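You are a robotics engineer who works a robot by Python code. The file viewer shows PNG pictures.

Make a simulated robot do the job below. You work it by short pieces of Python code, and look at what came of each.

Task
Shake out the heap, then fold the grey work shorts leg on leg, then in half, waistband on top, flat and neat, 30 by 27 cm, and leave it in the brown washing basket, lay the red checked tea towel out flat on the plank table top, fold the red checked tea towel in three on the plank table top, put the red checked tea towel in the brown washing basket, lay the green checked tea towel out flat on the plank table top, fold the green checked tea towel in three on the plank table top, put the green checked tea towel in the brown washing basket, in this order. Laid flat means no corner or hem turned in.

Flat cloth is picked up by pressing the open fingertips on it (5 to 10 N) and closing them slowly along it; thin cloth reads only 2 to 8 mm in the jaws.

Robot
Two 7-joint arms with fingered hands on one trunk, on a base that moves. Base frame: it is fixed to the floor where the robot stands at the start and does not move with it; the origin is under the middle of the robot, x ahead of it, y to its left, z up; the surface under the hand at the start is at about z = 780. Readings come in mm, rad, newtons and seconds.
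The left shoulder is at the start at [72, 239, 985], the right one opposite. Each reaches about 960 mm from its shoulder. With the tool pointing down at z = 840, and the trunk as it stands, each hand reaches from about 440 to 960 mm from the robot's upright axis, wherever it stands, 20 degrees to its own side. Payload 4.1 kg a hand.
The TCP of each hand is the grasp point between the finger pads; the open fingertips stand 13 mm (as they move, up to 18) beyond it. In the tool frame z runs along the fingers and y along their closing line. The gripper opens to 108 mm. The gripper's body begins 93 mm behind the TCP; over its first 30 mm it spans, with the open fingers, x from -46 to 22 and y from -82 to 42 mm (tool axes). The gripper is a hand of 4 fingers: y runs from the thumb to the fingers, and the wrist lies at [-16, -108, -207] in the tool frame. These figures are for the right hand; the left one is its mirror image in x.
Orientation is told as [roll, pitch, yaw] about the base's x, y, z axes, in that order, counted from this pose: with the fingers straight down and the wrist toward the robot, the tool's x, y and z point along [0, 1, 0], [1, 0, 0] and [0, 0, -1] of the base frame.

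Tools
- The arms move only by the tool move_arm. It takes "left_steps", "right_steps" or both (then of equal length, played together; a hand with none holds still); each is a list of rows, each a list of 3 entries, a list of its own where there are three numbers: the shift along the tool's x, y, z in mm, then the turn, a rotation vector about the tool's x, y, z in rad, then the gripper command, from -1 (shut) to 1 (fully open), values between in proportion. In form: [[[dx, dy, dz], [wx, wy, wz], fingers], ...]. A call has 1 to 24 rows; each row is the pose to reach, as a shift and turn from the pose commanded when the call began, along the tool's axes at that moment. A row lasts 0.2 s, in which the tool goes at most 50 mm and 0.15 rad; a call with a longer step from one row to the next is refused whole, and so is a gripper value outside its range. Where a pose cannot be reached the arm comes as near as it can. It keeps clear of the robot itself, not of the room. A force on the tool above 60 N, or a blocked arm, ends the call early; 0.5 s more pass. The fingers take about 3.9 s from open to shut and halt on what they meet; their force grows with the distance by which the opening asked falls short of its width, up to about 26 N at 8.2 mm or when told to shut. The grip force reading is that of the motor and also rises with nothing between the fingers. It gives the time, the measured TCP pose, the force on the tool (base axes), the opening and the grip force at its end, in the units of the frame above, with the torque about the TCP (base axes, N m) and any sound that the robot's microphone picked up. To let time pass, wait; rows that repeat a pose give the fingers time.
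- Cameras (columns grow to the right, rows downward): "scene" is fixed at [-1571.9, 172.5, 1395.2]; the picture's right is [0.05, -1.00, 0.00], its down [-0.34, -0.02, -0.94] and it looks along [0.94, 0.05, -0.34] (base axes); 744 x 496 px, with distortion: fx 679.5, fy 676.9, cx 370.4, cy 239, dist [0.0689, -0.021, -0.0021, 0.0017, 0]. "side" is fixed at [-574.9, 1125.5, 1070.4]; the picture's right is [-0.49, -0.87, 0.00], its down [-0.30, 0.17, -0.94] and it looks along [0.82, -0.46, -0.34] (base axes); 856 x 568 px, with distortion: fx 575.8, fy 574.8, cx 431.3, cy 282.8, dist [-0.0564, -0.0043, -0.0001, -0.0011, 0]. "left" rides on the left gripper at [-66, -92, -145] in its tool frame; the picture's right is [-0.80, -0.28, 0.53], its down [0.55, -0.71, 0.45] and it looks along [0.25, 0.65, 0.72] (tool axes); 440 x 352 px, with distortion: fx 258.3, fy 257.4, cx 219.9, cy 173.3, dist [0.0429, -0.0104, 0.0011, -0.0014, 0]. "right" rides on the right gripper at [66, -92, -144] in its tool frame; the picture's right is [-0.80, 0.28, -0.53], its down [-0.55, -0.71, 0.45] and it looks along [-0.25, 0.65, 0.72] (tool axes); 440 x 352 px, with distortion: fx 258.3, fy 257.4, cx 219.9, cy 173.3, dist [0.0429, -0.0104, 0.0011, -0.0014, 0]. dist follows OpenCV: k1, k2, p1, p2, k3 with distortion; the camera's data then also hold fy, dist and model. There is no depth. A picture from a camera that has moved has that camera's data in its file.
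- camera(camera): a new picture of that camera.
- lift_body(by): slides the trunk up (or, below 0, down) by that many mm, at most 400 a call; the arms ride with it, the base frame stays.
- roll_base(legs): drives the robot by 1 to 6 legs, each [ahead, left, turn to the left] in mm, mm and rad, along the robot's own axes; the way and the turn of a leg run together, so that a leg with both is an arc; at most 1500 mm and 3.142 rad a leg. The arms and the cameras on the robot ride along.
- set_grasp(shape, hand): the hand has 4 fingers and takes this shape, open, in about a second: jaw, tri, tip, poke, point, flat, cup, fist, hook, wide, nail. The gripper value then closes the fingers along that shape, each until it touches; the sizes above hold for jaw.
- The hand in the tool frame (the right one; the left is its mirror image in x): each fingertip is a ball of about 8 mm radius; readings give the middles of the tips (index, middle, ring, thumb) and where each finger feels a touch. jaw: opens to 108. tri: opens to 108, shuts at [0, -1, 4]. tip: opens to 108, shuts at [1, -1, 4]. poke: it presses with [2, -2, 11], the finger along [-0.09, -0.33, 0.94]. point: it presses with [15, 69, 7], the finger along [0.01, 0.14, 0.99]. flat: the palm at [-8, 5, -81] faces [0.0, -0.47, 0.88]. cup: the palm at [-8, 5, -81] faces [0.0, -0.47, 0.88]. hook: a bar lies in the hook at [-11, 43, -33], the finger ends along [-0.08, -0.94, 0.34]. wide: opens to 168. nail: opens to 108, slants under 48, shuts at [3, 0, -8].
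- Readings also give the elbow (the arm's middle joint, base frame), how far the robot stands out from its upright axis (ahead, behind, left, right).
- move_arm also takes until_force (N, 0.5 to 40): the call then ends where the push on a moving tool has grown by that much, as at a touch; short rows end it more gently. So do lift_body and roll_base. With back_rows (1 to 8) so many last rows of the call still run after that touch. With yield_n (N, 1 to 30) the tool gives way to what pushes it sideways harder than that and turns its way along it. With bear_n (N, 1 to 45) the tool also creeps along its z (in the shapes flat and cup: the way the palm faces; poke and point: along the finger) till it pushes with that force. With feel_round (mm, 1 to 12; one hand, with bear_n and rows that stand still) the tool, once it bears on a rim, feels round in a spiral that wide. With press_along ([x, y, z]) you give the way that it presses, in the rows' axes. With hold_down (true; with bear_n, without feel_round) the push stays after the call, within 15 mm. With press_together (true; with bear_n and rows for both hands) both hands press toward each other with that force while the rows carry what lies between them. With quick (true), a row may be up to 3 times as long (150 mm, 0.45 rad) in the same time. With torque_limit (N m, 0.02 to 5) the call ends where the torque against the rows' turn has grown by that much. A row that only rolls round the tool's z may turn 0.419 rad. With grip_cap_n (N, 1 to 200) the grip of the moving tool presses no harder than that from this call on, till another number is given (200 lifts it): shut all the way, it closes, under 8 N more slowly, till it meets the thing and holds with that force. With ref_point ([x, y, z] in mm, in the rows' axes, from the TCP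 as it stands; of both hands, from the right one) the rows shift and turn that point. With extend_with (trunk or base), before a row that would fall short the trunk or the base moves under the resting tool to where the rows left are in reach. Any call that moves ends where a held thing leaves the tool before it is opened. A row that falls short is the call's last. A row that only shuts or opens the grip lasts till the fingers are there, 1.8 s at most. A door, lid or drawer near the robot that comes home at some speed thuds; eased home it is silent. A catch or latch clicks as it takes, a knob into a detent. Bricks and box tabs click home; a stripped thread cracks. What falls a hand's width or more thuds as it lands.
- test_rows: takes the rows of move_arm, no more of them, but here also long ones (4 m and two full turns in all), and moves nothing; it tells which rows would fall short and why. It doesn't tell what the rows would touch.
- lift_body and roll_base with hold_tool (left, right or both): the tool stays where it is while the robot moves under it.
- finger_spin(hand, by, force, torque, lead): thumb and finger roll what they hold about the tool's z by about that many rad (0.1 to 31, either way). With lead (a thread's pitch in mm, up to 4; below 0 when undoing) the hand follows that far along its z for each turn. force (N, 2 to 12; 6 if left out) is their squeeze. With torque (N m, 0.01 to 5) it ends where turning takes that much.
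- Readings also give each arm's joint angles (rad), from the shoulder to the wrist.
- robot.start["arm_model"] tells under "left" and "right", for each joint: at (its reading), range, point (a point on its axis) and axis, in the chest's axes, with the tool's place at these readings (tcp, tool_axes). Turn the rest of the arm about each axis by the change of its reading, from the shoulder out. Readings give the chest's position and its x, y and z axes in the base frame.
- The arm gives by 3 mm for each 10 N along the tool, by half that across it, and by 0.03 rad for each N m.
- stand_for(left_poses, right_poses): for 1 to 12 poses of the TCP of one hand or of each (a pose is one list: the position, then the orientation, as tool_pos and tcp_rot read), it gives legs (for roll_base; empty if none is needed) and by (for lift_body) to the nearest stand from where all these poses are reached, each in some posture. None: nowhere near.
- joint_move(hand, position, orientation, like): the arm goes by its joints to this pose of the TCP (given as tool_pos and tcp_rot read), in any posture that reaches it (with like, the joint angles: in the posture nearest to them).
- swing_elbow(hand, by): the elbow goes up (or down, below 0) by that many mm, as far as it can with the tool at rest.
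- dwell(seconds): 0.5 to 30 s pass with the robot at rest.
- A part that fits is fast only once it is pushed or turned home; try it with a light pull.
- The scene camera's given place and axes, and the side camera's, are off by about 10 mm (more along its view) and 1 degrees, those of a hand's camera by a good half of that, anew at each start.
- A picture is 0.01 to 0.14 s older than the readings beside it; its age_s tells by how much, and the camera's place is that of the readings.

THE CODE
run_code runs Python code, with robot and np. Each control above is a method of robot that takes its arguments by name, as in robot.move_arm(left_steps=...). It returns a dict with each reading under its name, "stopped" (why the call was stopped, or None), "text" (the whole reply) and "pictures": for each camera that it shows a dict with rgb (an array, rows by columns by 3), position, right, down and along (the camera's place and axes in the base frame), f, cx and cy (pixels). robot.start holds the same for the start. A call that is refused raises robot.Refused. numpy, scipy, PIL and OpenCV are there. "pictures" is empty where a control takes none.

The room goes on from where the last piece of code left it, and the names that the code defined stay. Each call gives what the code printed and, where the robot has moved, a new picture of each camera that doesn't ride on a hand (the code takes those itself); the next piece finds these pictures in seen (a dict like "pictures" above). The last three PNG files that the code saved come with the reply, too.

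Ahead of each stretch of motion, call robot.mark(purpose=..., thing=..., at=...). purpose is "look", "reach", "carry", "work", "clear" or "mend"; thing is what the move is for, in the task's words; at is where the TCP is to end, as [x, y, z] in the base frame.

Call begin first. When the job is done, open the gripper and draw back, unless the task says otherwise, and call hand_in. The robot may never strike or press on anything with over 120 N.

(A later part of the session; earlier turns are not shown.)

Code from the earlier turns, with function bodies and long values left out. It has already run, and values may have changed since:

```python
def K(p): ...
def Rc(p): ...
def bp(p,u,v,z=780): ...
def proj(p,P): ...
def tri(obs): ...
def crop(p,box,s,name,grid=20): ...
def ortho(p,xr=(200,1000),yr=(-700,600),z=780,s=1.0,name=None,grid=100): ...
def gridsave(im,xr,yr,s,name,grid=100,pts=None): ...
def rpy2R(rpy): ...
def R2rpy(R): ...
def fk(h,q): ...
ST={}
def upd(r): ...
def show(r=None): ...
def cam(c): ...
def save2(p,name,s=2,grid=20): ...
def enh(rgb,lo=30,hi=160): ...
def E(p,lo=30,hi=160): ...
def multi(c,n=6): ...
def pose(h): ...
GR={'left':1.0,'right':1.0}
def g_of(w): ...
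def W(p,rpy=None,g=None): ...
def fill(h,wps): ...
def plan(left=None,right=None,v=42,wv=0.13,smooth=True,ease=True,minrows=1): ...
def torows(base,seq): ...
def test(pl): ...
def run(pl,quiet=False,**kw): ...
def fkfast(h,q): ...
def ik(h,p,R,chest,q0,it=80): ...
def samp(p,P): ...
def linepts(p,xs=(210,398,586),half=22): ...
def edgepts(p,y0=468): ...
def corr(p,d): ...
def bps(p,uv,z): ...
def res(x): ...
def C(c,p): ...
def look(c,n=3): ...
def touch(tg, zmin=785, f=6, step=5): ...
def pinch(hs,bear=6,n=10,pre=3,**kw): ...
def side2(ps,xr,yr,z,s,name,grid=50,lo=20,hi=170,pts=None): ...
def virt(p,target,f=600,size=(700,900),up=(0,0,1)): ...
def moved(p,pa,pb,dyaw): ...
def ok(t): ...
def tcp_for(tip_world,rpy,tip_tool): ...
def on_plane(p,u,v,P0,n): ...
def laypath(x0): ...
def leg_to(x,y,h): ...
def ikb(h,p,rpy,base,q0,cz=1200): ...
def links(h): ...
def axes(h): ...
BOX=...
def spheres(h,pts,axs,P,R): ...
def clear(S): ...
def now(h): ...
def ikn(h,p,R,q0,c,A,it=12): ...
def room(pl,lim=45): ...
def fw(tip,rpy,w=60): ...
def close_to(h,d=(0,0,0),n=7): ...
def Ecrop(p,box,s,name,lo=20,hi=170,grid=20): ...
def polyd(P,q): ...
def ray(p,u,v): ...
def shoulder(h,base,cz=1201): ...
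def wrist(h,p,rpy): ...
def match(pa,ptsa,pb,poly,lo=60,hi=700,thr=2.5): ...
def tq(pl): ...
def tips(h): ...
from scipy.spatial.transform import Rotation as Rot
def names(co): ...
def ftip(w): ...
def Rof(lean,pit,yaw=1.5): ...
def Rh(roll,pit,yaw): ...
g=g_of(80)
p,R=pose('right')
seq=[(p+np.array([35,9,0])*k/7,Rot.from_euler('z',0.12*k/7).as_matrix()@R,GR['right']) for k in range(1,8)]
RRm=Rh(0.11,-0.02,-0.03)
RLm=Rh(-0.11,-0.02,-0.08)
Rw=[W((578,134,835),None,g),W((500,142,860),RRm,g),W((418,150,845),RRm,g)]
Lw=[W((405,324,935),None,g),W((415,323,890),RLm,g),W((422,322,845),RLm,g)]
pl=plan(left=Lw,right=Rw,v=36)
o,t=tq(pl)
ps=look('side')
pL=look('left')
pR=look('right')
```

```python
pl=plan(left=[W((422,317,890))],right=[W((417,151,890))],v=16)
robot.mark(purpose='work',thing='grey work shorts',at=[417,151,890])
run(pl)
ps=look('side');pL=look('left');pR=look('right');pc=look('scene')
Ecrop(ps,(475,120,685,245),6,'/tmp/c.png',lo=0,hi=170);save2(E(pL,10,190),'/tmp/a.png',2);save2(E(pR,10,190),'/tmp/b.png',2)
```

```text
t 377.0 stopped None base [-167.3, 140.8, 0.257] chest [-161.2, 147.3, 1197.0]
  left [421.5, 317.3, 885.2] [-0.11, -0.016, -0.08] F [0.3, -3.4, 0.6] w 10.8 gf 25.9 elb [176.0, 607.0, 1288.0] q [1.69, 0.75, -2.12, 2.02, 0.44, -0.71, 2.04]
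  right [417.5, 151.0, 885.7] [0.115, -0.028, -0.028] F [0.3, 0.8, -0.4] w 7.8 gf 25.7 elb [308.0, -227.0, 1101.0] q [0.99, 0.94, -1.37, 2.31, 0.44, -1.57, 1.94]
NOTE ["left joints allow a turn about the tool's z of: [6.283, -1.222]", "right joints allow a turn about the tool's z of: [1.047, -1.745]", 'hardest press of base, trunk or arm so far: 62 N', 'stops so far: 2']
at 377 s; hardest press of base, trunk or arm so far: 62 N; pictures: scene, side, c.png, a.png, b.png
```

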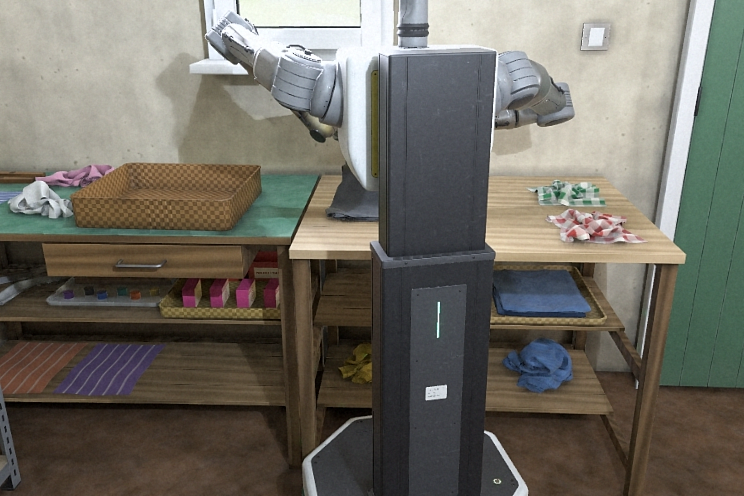

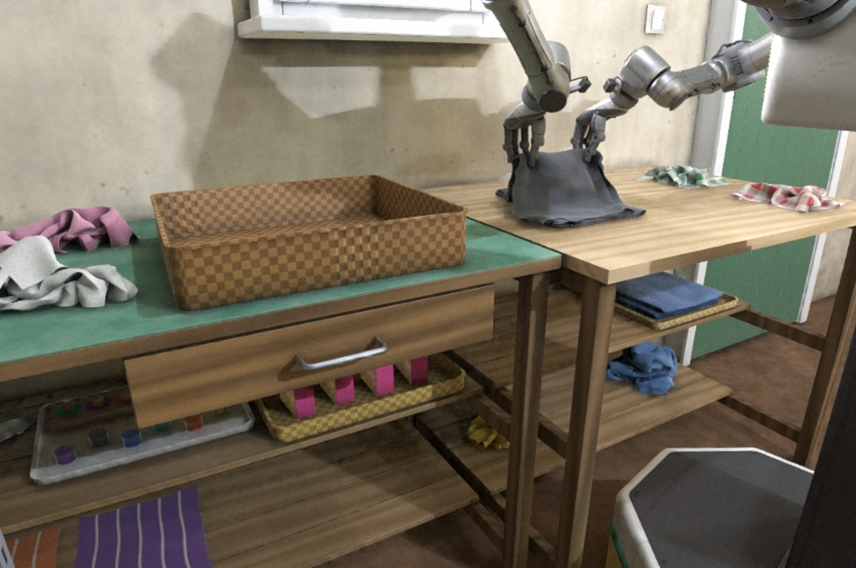

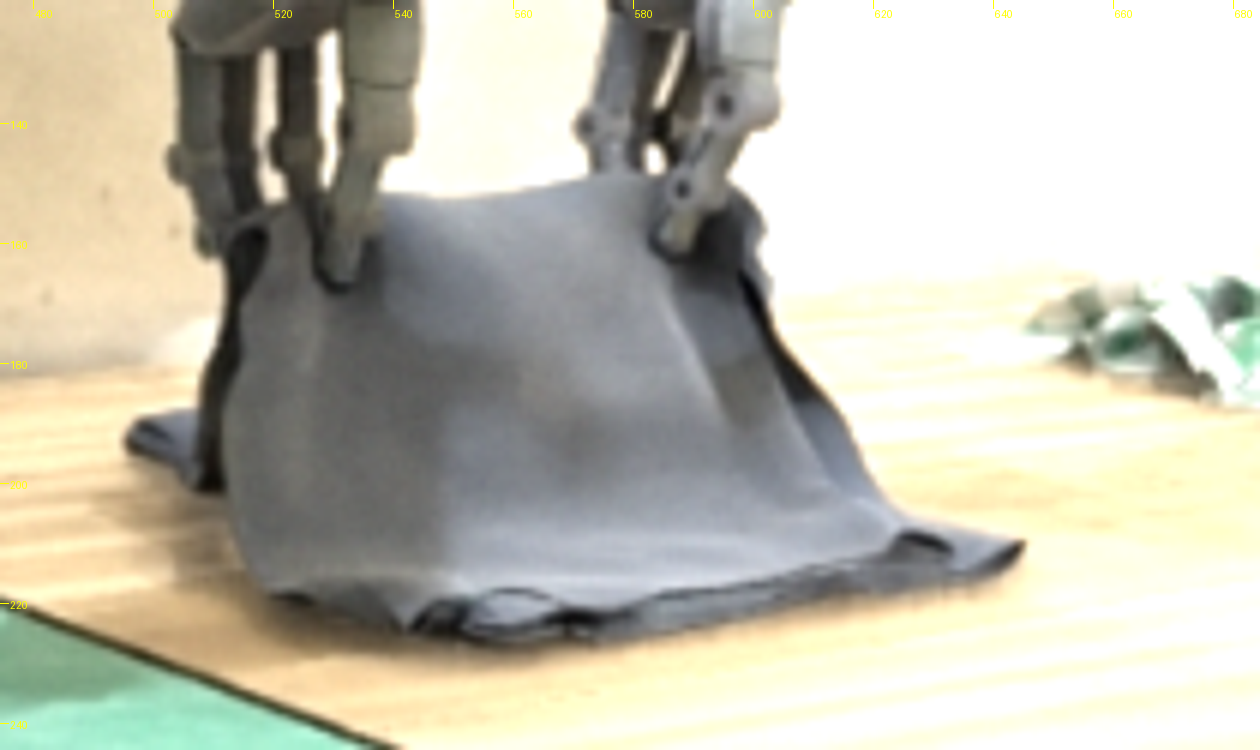

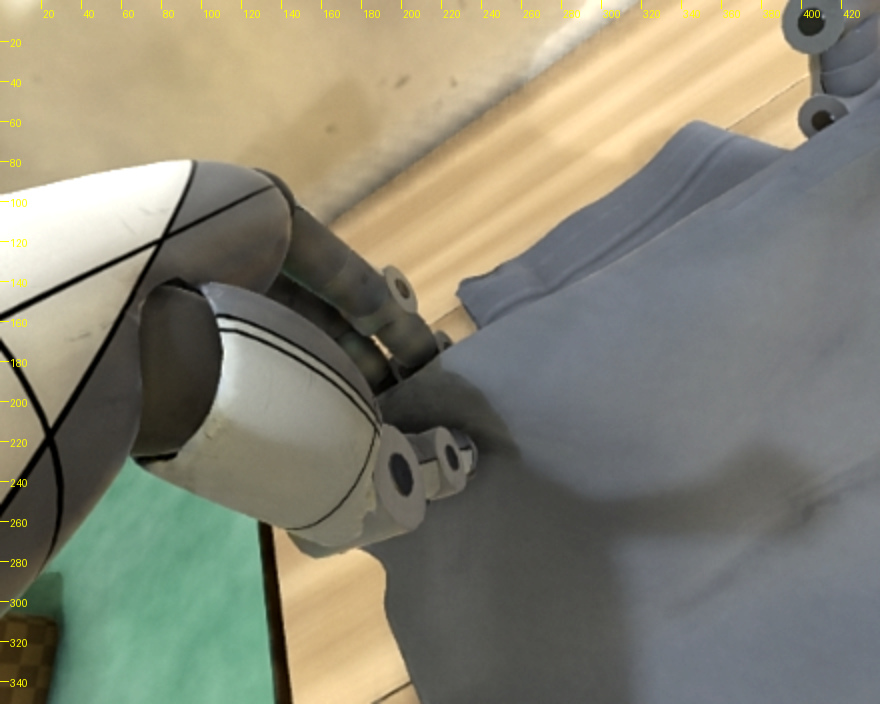

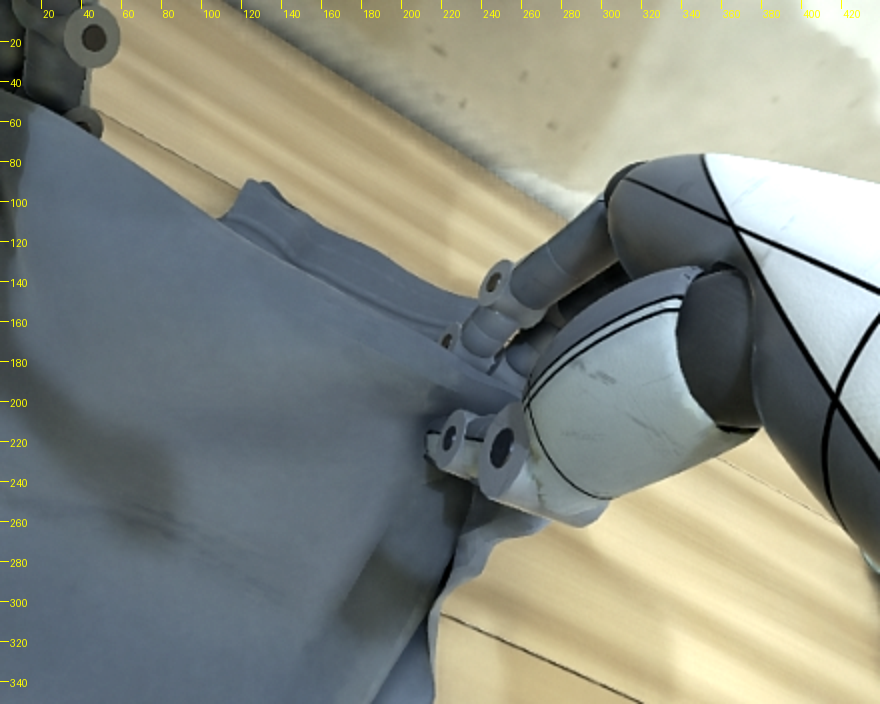

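```python
pl=plan(left=[W((422,317,1000)),W((420,318,1135))],right=[W((417,151,1000)),W((415,151,1135))],v=24)
o,t=tq(pl);print(t);room(pl)
print({k:v for k,v in ST.items() if 'stands' in k})
print(robot.start['arm_model']['right']['range']);print(BOX)
```

```text
TEST 12 rows: every row is in reach
ROOM left {} end q [ 2.36  0.86 -2.24  2.12  1.24 -0.48  1.65]
ROOM right {} end q [ 1.41  1.06 -1.01  2.4   1.13 -1.78  1.87]
{'stands out': [670.0, 290.0, 440.0, 550.0]}
[[-1.15192, 2.96706], [-0.40143, 2.56563], [-2.56563, 2.56563], [0.03491, 2.51327], [-2.86234, 2.86234], [-2.00713, 2.00713], [-3.00197, 3.00197]]
{'sill': ((572, 186, 1151), (800, 900, 1187)), 'window': ((715, 200, 1187), (800, 900, 2200)), 'wall': ((772, -2000, 0), (900, 2000, 2500)), 'table': ((20, -530, 740), (780, 467, 783)), 'bench': ((115, 475, 740), (780, 2000, 783)), 'bk_near': ((165, 628, 780), (195, 1082, 875)), 'bk_far': ((530, 628, 780), (552, 1082, 875)), 'bk_right': ((165, 625, 780), (552, 648, 875)), 'bk_left': ((165, 1062, 780), (552, 1082, 875))}
at 377 s; hardest press of base, trunk or arm so far: 62 N; pictures: scene, side
```

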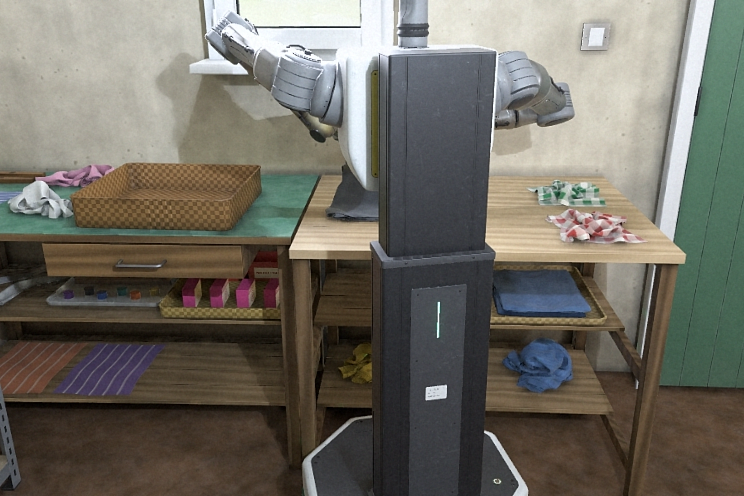

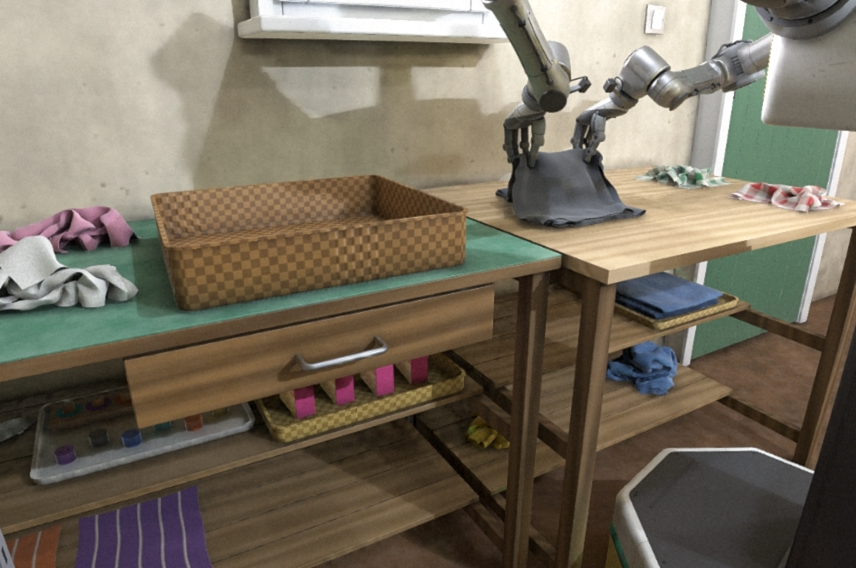

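```python
robot.mark(purpose='work',thing='grey work shorts',at=[415,151,1135])
run(pl)
ps=look('side');pL=look('left');pR=look('right');pc=look('scene')
Ecrop(ps,(460,20,700,240),4,'/tmp/c.png',lo=0,hi=190);save2(E(pL,10,190),'/tmp/a.png',2);save2(E(pR,10,190),'/tmp/b.png',2)
```

```text
t 380.1 stopped None base [-167.3, 140.8, 0.257] chest [-161.5, 147.2, 1197.5]
  left [419.0, 318.6, 1134.5] [-0.11, -0.016, -0.08] F [0.9, -2.0, -2.2] w 10.4 gf 26.2 elb [76.0, 571.1, 1492.0] q [2.31, 0.89, -2.16, 2.14, 1.24, -0.55, 1.62]
  right [415.8, 150.7, 1135.2] [0.117, -0.026, -0.028] F [0.4, 0.0, -0.1] w 6.6 gf 25.7 elb [326.0, -219.0, 1258.0] q [1.4, 1.07, -0.99, 2.41, 1.13, -1.78, 1.87]
NOTE ["left joints allow a turn about the tool's z of: [0.349, -1.047]", "right joints allow a turn about the tool's z of: [1.222, -4.712]", 'hardest press of base, trunk or arm so far: 62 N', 'stops so far: 2']
at 382 s; hardest press of base, trunk or arm so far: 62 N; pictures: scene, side, c.png, a.png, b.png
```

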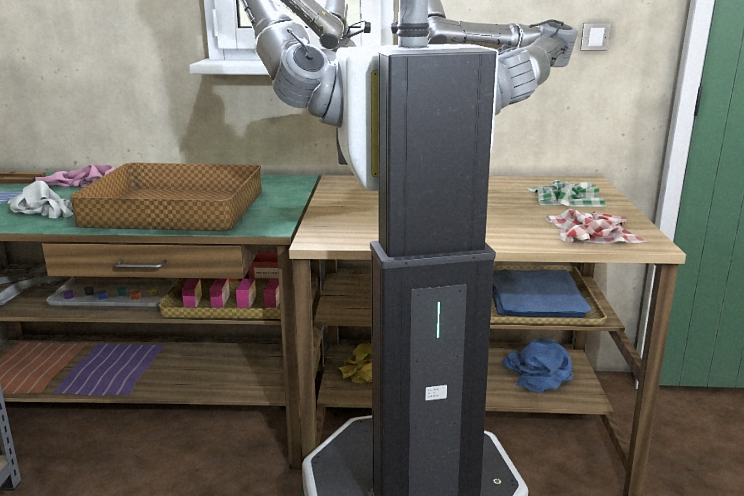

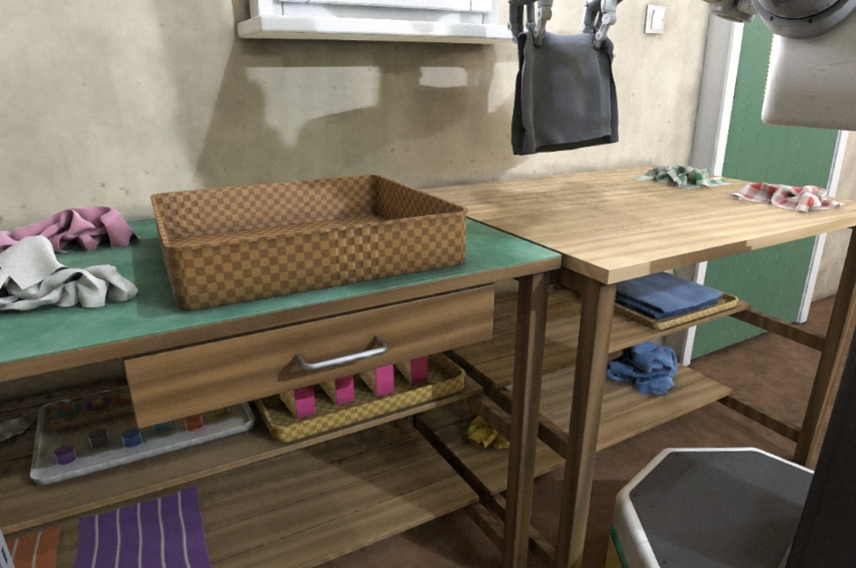

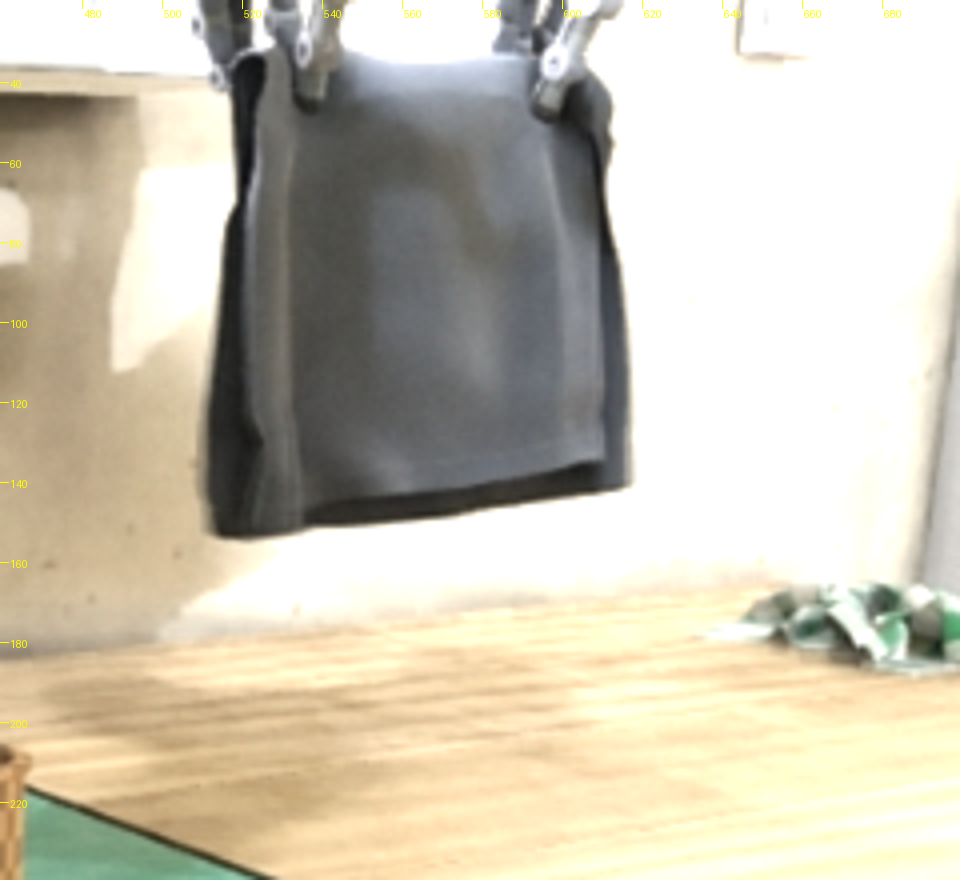

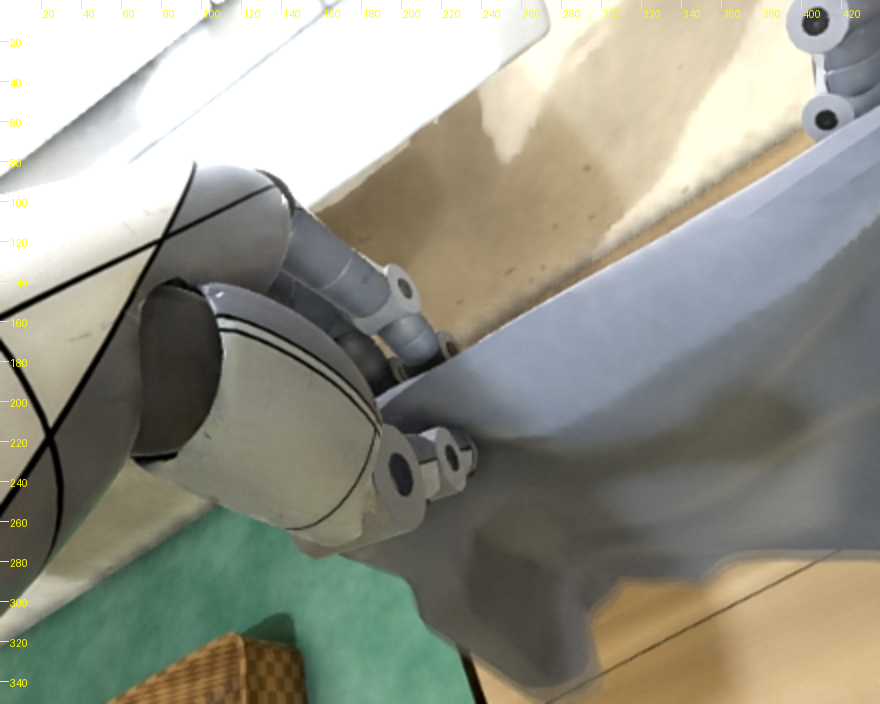

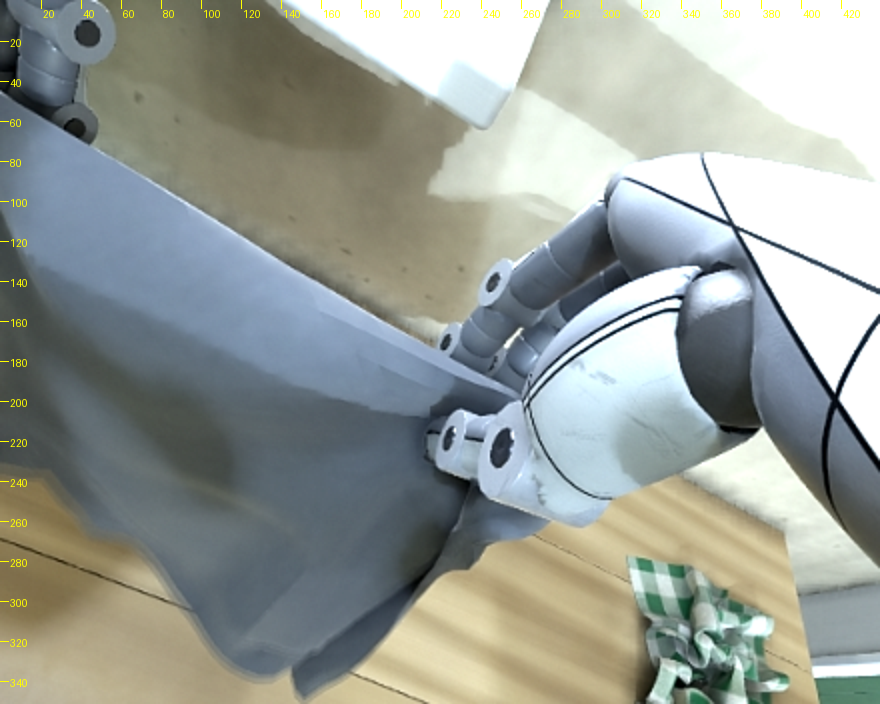

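```python
for n,o in {'L corner':[(ps,531,152),(pL,272,351)],'R top corner':[(ps,610,134),(pR,135,338)],'R bot corner':[(ps,617,141),(pR,152,349)]}.items(): print(n,tri(o))
side2([pL,pR],(300,560),(60,450),915,1.8,'/tmp/a.png',lo=10,hi=190)
Ecrop(pc,(310,60,400,200),6,'/tmp/b.png',lo=0,hi=200)
print(leg_to(-300,310,0.257))
```

```text
L corner (array([367.17267101, 370.70678085, 925.69133682]), [9.108993033887508, 9.108993033887328])
R top corner (array([352.92067107, 149.13463252, 951.22514942]), [2.319679147841173, 2.3196791478411423])
R bot corner (array([351.59111677, 125.19775955, 935.30928713]), [3.322924510948194, 3.322924510948094])
[-85.3, 197.4, 0.0]
at 382 s; hardest press of base, trunk or arm so far: 62 N; pictures: t.png, a.png, b.png
```

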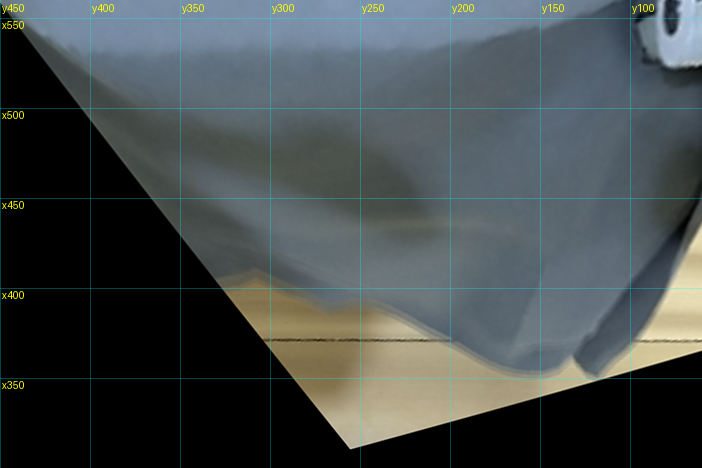

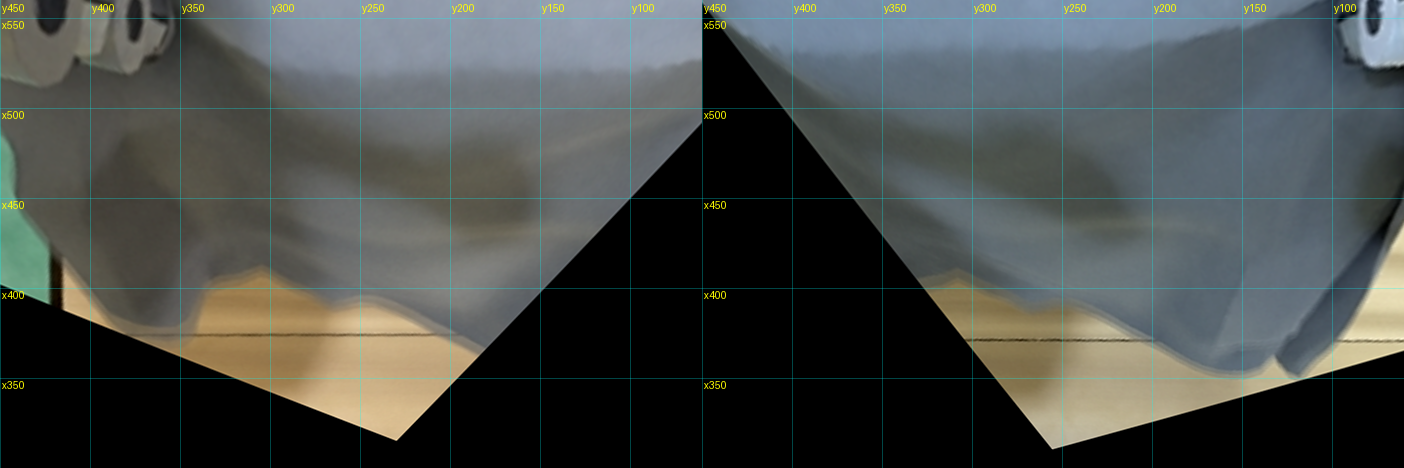

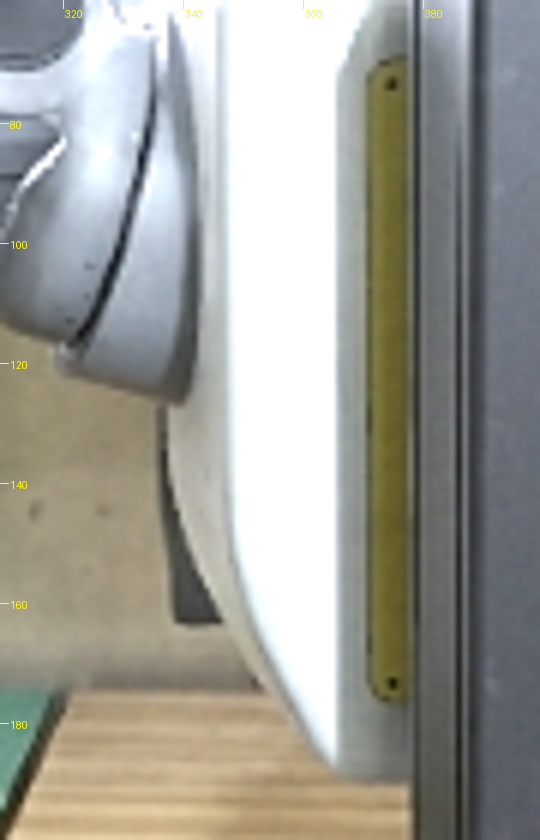

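```python
h0=ST['robot x, y, heading'][2];Rz=Rot.from_euler('z',-h0).as_matrix()[:2,:2]
l1=leg_to(-295,310,h0);d2=Rz@np.array([0,745-310.])
legs=[l1,[float(d2[0]),float(d2[1]),0.0]];print(legs)
robot.mark(purpose='carry',thing='grey work shorts',at=[288,755,1135])
r=upd(robot.roll_base(legs=legs));show()
ps=look('side');pL=look('left');pR=look('right');pc=look('scene')
side2([pL,pR],(120,620),(580,1130),872,1.3,'/tmp/a.png',lo=10,hi=190)
save2(E(pL,10,190),'/tmp/b.png',2);save2(E(pR,10,190),'/tmp/c.png',2)
```

```text
[[-80.5, 196.1, 0.0], [110.56839980852656, 420.7132383985342, 0.0]]
t 386.3 stopped None base [-293.0, 747.6, 0.248] chest [-284.8, 745.9, 1197.5]
  left [296.7, 914.3, 1134.7] [-0.11, -0.016, -0.085] F [1.0, -0.6, 0.8] w 10.4 gf 26.3 elb [-45.0, 1169.0, 1492.0] q [2.31, 0.89, -2.16, 2.14, 1.24, -0.55, 1.62]
  right [292.3, 746.6, 1134.9] [0.117, -0.026, -0.033] F [0.1, -0.7, -0.8] w 6.6 gf 26.3 elb [201.0, 377.0, 1257.0] q [1.4, 1.07, -0.99, 2.41, 1.13, -1.78, 1.87]
at 388 s; hardest press of base, trunk or arm so far: 62 N; pictures: scene, side, a.png, b.png, c.png
```

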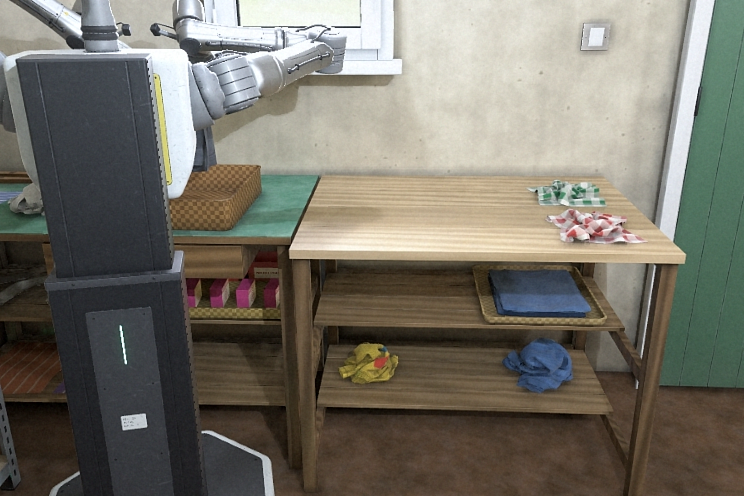

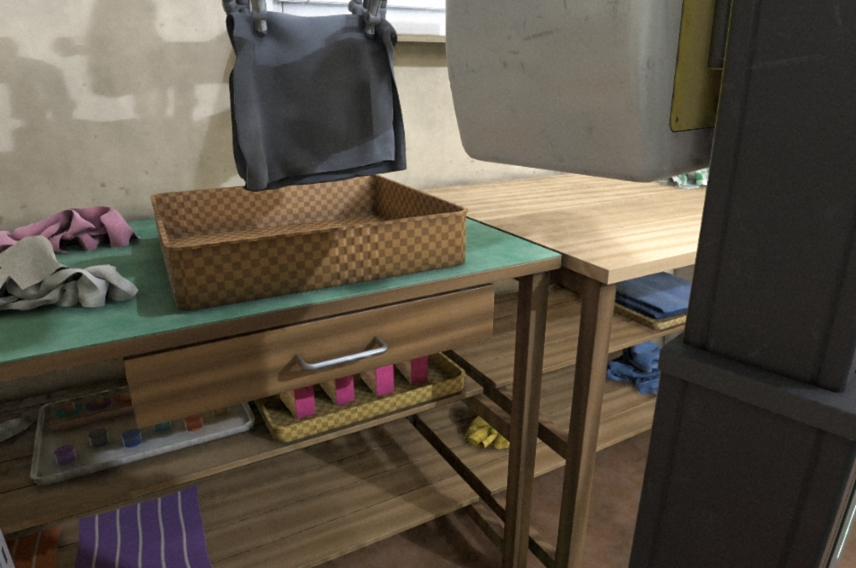

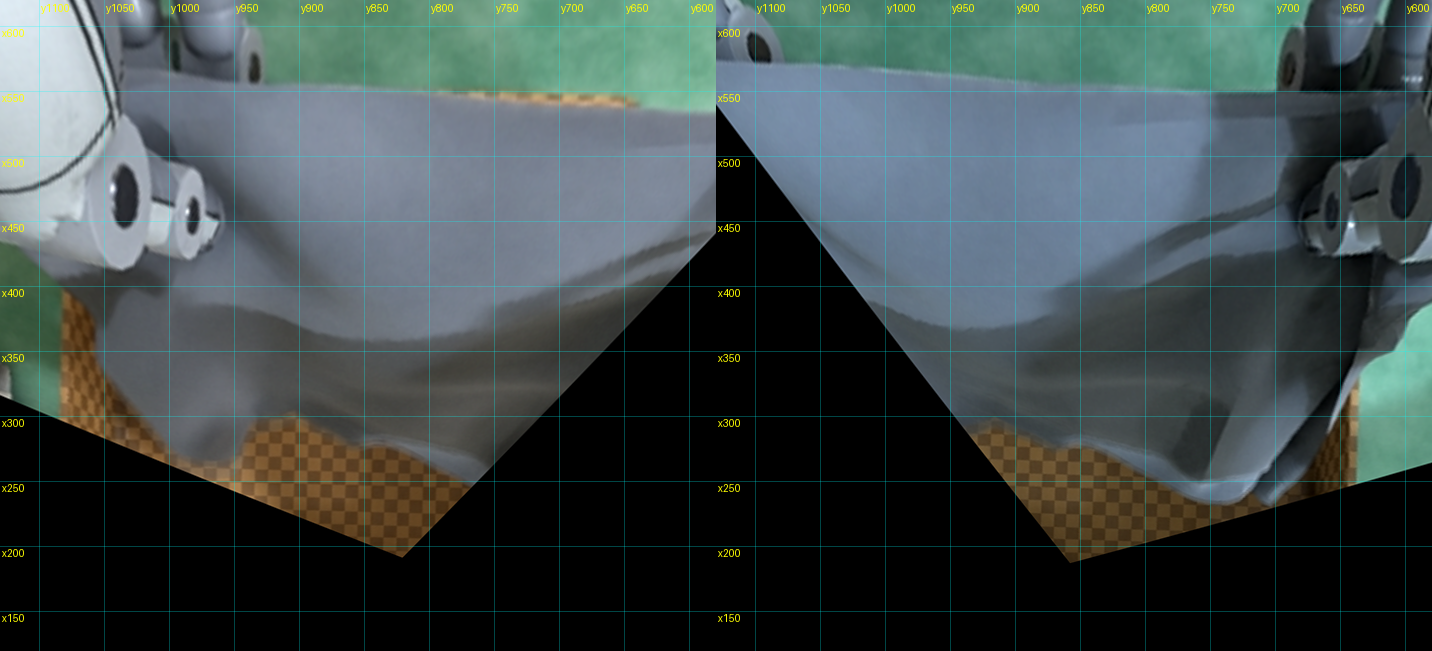

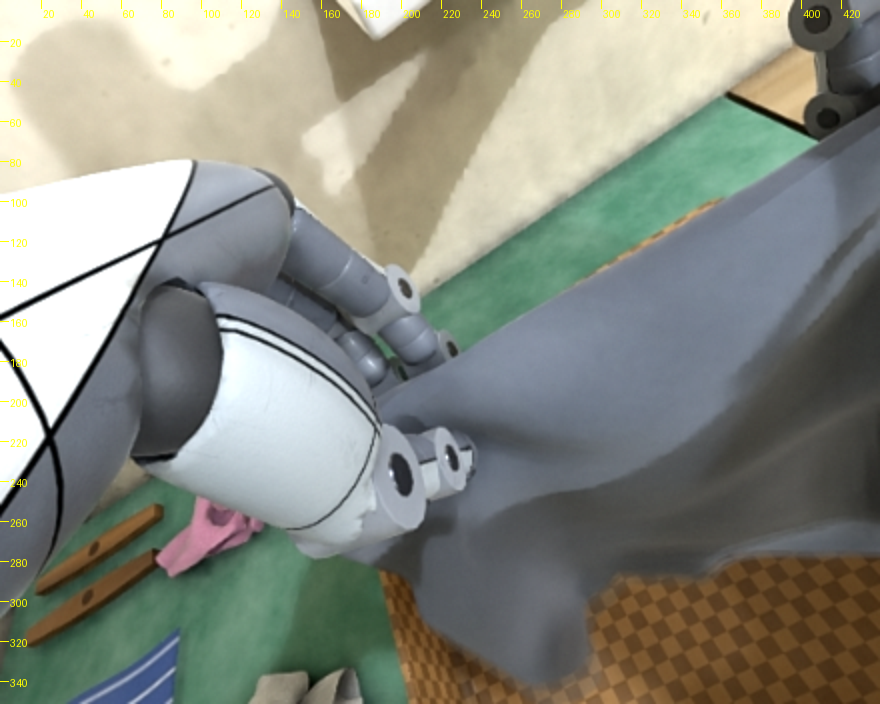

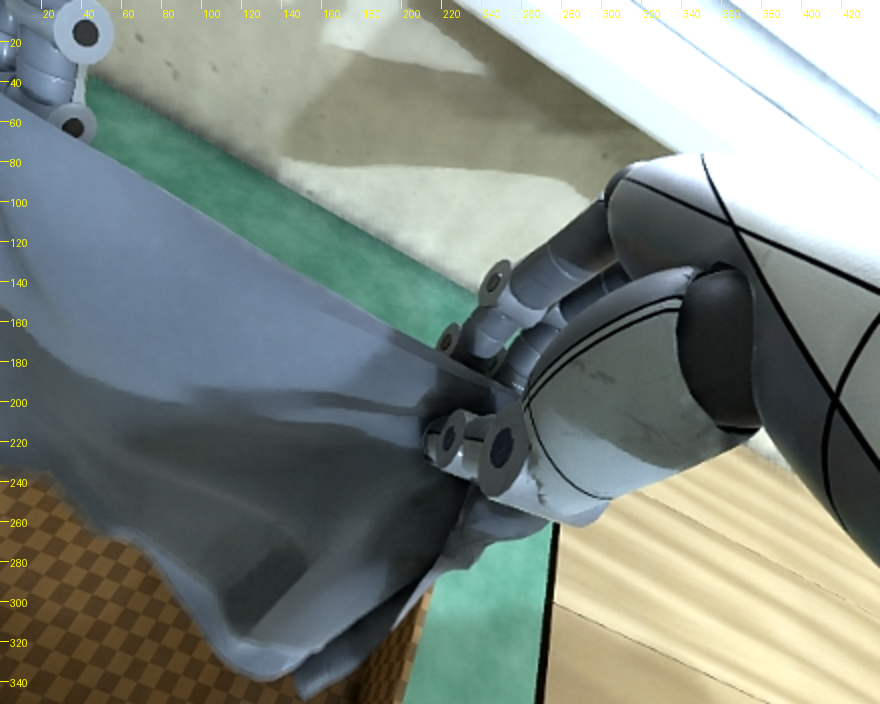

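```python
def Rp(h,pit,yaw,roll=0.11):
    s=1 if h=='right' else -1
    return Rot.from_rotvec([0,pit,0]).as_matrix()@rpy2R([s*roll,0,s*yaw])
Lw=[W((430,919,1125),Rp('left',-0.35,0.2)),W((528,921,1090),Rp('left',-0.6,0.25))]
Rw=[W((430,751,1125),Rp('right',-0.35,0.15)),W((534,752,1090),Rp('right',-0.6,0.25))]
pl=plan(left=Lw,right=Rw,v=24,wv=0.08)
o,t=tq(pl);print(len(pl['left']),t);c=room(pl)
if o and c>20:
    robot.mark(purpose='carry',thing='grey work shorts',at=[534,752,1090])
    run(pl)
    ps=look('side');pL=look('left');pR=look('right');pc=look('scene')
    Ecrop(ps,(140,20,480,280),3,'/tmp/a.png',lo=0,hi=190)
    save2(E(pL,10,190),'/tmp/b.png',2);save2(E(pR,10,190),'/tmp/c.png',2)
```

```text
12 TEST 12 rows: every row is in reach
ROOM left {} end q [ 1.64  0.7  -1.78  1.44  0.17 -0.45  1.79]
ROOM right {} end q [ 1.19  0.99 -1.21  1.83  0.24 -1.07  1.42]
t 392.3 stopped None base [-293.0, 747.6, 0.248] chest [-283.5, 745.9, 1197.4]
  left [528.6, 920.6, 1090.1] [0.063, -0.578, -0.305] F [-0.4, 0.1, -0.3] w 10.1 gf 25.6 elb [67.0, 1189.0, 1276.0] q [1.65, 0.7, -1.77, 1.46, 0.18, -0.46, 1.77]
  right [533.8, 752.1, 1090.9] [-0.058, -0.576, 0.3] F [0.2, 1.8, -0.7] w 5.5 gf 26.0 elb [202.0, 376.0, 1175.0] q [1.19, 0.99, -1.19, 1.84, 0.24, -1.08, 1.41]
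NOTE ["left joints allow a turn about the tool's z of: [1.571, -2.269]", "right joints allow a turn about the tool's z of: [1.396, -1.047]", 'hardest press of base, trunk or arm so far: 62 N', 'stops so far: 2']
at 394 s; hardest press of base, trunk or arm so far: 62 N; pictures: scene, side, a.png, b.png, c.png
```

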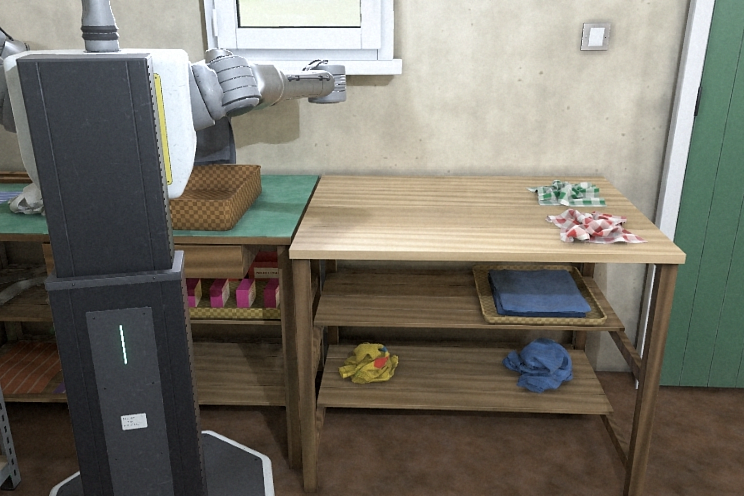

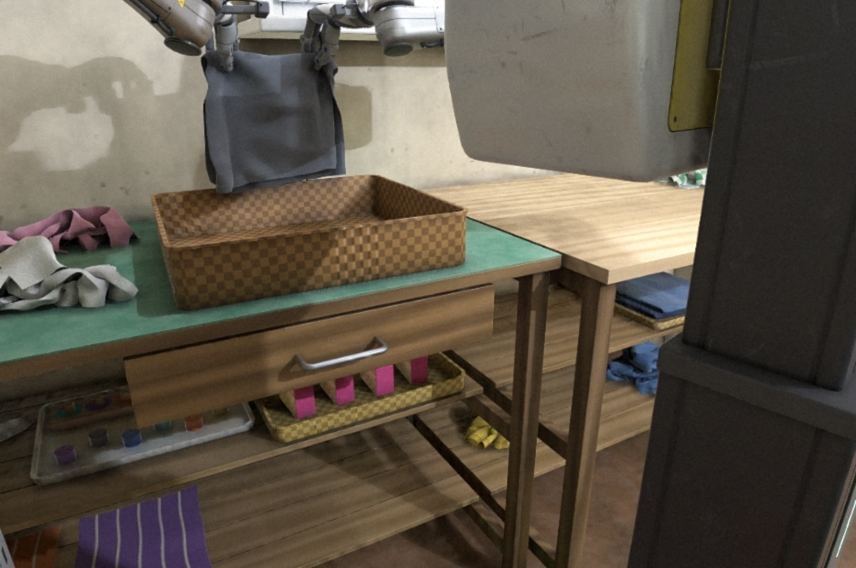

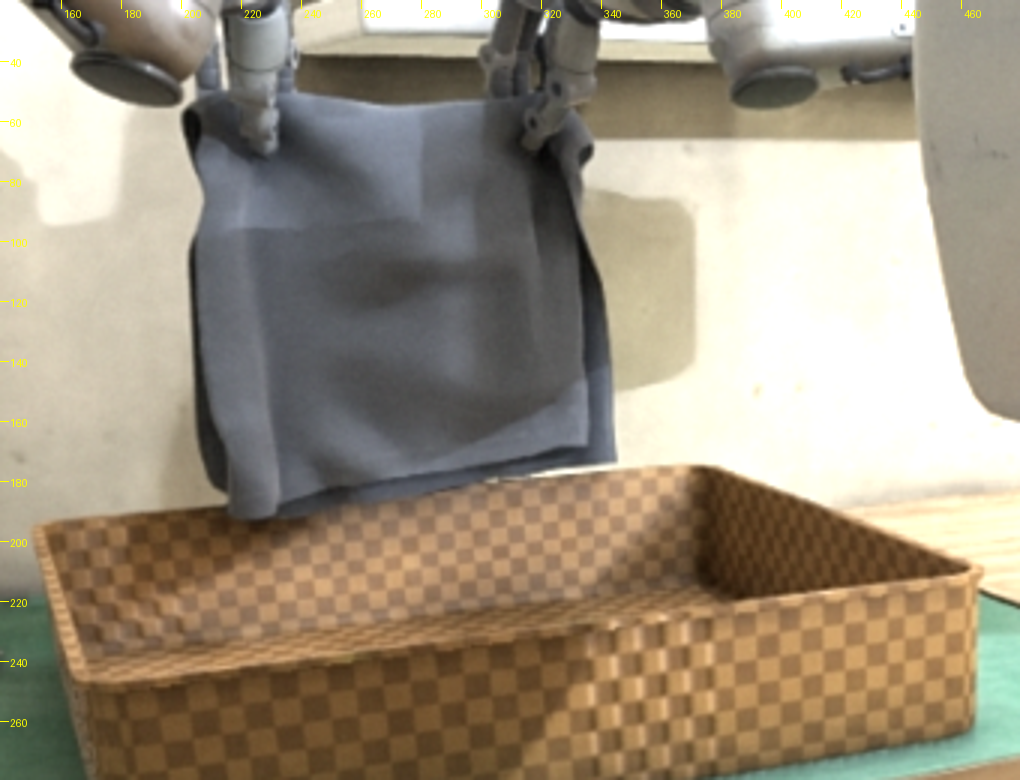

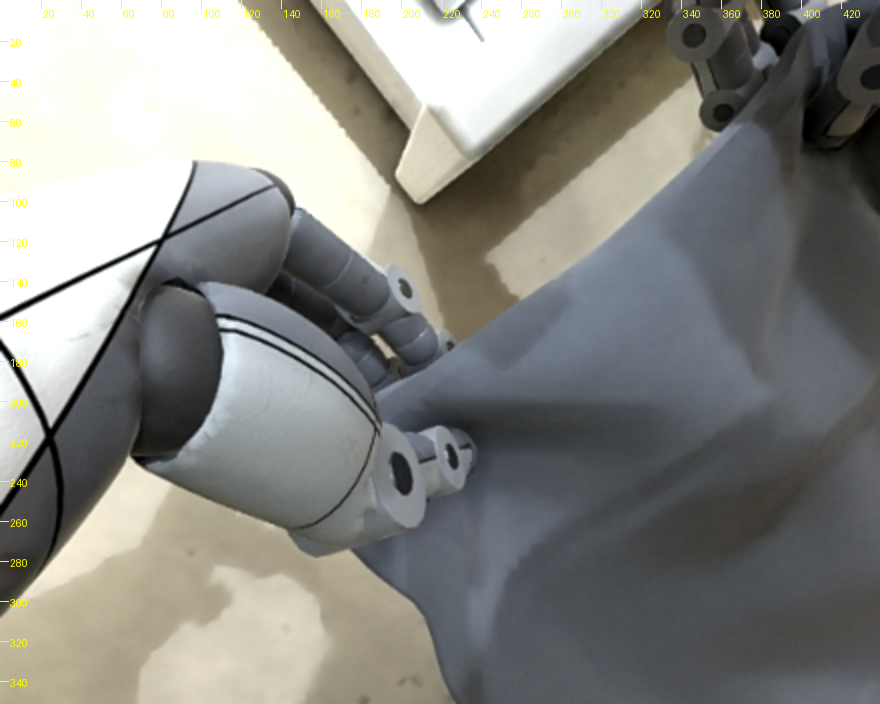

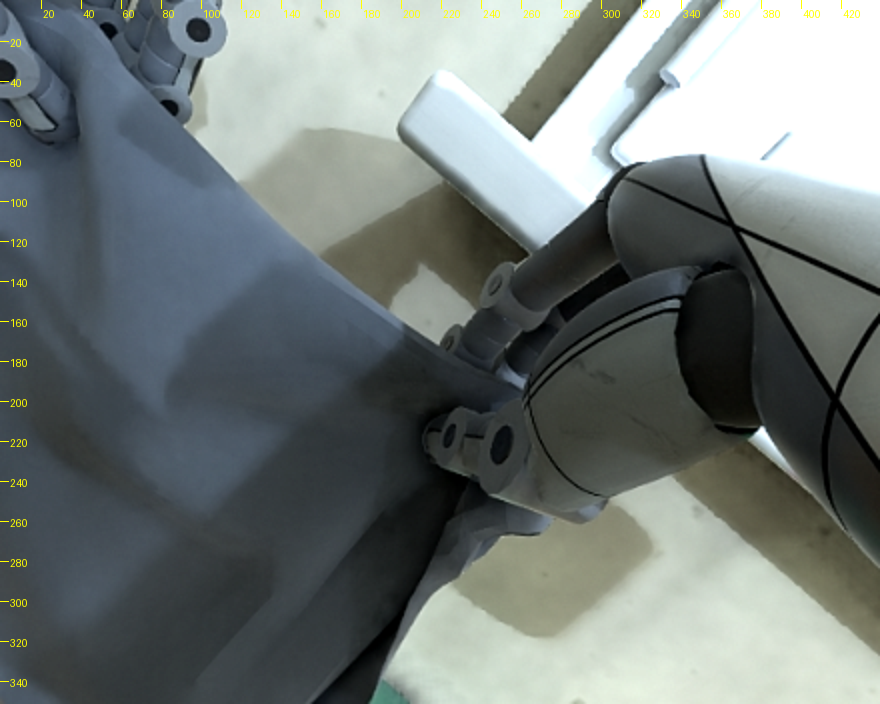

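```python
Ecrop(pc,(170,100,290,240),7,'/tmp/a.png',lo=0,hi=200,grid=10)
print('R corner',tri([(ps,345,173),(pc,236,163)]))
print('far right rim corner',tri([(ps,376,175),(pc,260,165)]),'near right',tri([(ps,466,209),(pc,233,199)]))
for z in (786,792): print('floor far right',bp(ps,377,217,z).round(),'floor far',bp(ps,200,236,z).round(),bp(ps,300,226,z).round())
for z in (865,872,880): print(z,'L corner',bp(ps,222,192,z).round())
print('rim',[bp(ps,u,v,872).round() for u,v in ((152,195),(376,175),(466,209),(166,247))])
```

```text
R corner (array([524.46144087, 705.49887399, 884.03975147]), [0.03422605850704241, 0.034226058507054444])
far right rim corner (array([537.87805611, 631.86758397, 873.68081157]), [1.6968384945622506, 1.6968384945623218]) near right (array([183.77235245, 634.1420065 , 867.62390915]), [0.7947748204844082, 0.794774820484538])
floor far right [521. 640. 786.] floor far [548. 994. 786.] [527. 805. 786.]
floor far right [498. 650. 792.] floor far [525. 996. 792.] [504. 812. 792.]
865 L corner [548. 944. 865.]
872 L corner [510. 950. 872.]
880 L corner [466. 957. 880.]
rim [array([ 548., 1065.,  872.]), array([538., 632., 872.]), array([170., 643., 872.]), array([ 176., 1079.,  872.])]
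at 394 s; hardest press of base, trunk or arm so far: 62 N; pictures: a.png
```

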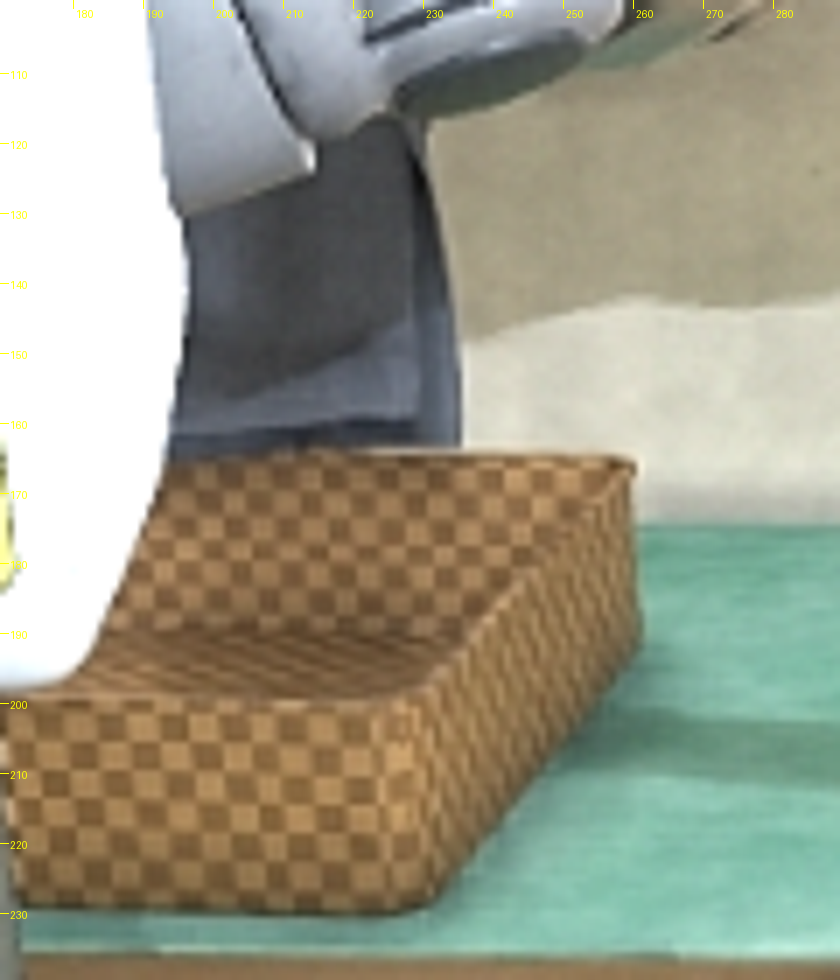

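```python
Lw=[W((502,922,1086)),W((506,922,1045)),W((516,922,1006))]
Rw=[W((503,753,1084)),W((505,753,1040)),W((512,753,998))]
pl=plan(left=Lw,right=Rw,v=14,wv=0.08)
o,t=tq(pl);print(len(pl['left']),t);c=room(pl)
if o and c>20:
    robot.mark(purpose='carry',thing='grey work shorts',at=[512,753,998])
    run(pl)
    ps=look('side');pL=look('left');pR=look('right');pc=look('scene')
    Ecrop(ps,(140,40,480,280),3,'/tmp/a.png',lo=0,hi=170)
    Ecrop(pc,(170,120,290,240),7,'/tmp/b.png',lo=0,hi=170,grid=10)
```

```text
10 TEST 10 rows: every row is in reach
ROOM left {} end q [ 1.45  0.66 -1.7   1.42 -0.03 -0.49  1.82]
ROOM right {} end q [ 1.04  0.94 -1.24  1.83  0.03 -1.07  1.52]
t 396.9 stopped None base [-293.0, 747.6, 0.248] chest [-283.8, 745.9, 1197.3]
  left [514.4, 921.9, 1006.1] [0.063, -0.578, -0.305] F [1.1, -1.8, 2.0] w 10.1 gf 26.0 elb [66.0, 1199.0, 1205.0] q [1.46, 0.67, -1.7, 1.44, -0.02, -0.5, 1.82]
  right [512.5, 752.8, 998.0] [-0.059, -0.578, 0.302] F [-0.5, 2.0, -0.2] w 4.9 gf 25.9 elb [190.0, 373.0, 1121.0] q [1.04, 0.95, -1.25, 1.83, 0.02, -1.06, 1.53]
NOTE ["left joints allow a turn about the tool's z of: [1.745, -2.618]", "right joints allow a turn about the tool's z of: [1.396, -6.283]", 'hardest press of base, trunk or arm so far: 62 N', 'stops so far: 2']
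at 397 s; hardest press of base, trunk or arm so far: 62 N; pictures: scene, side, a.png, b.png
```

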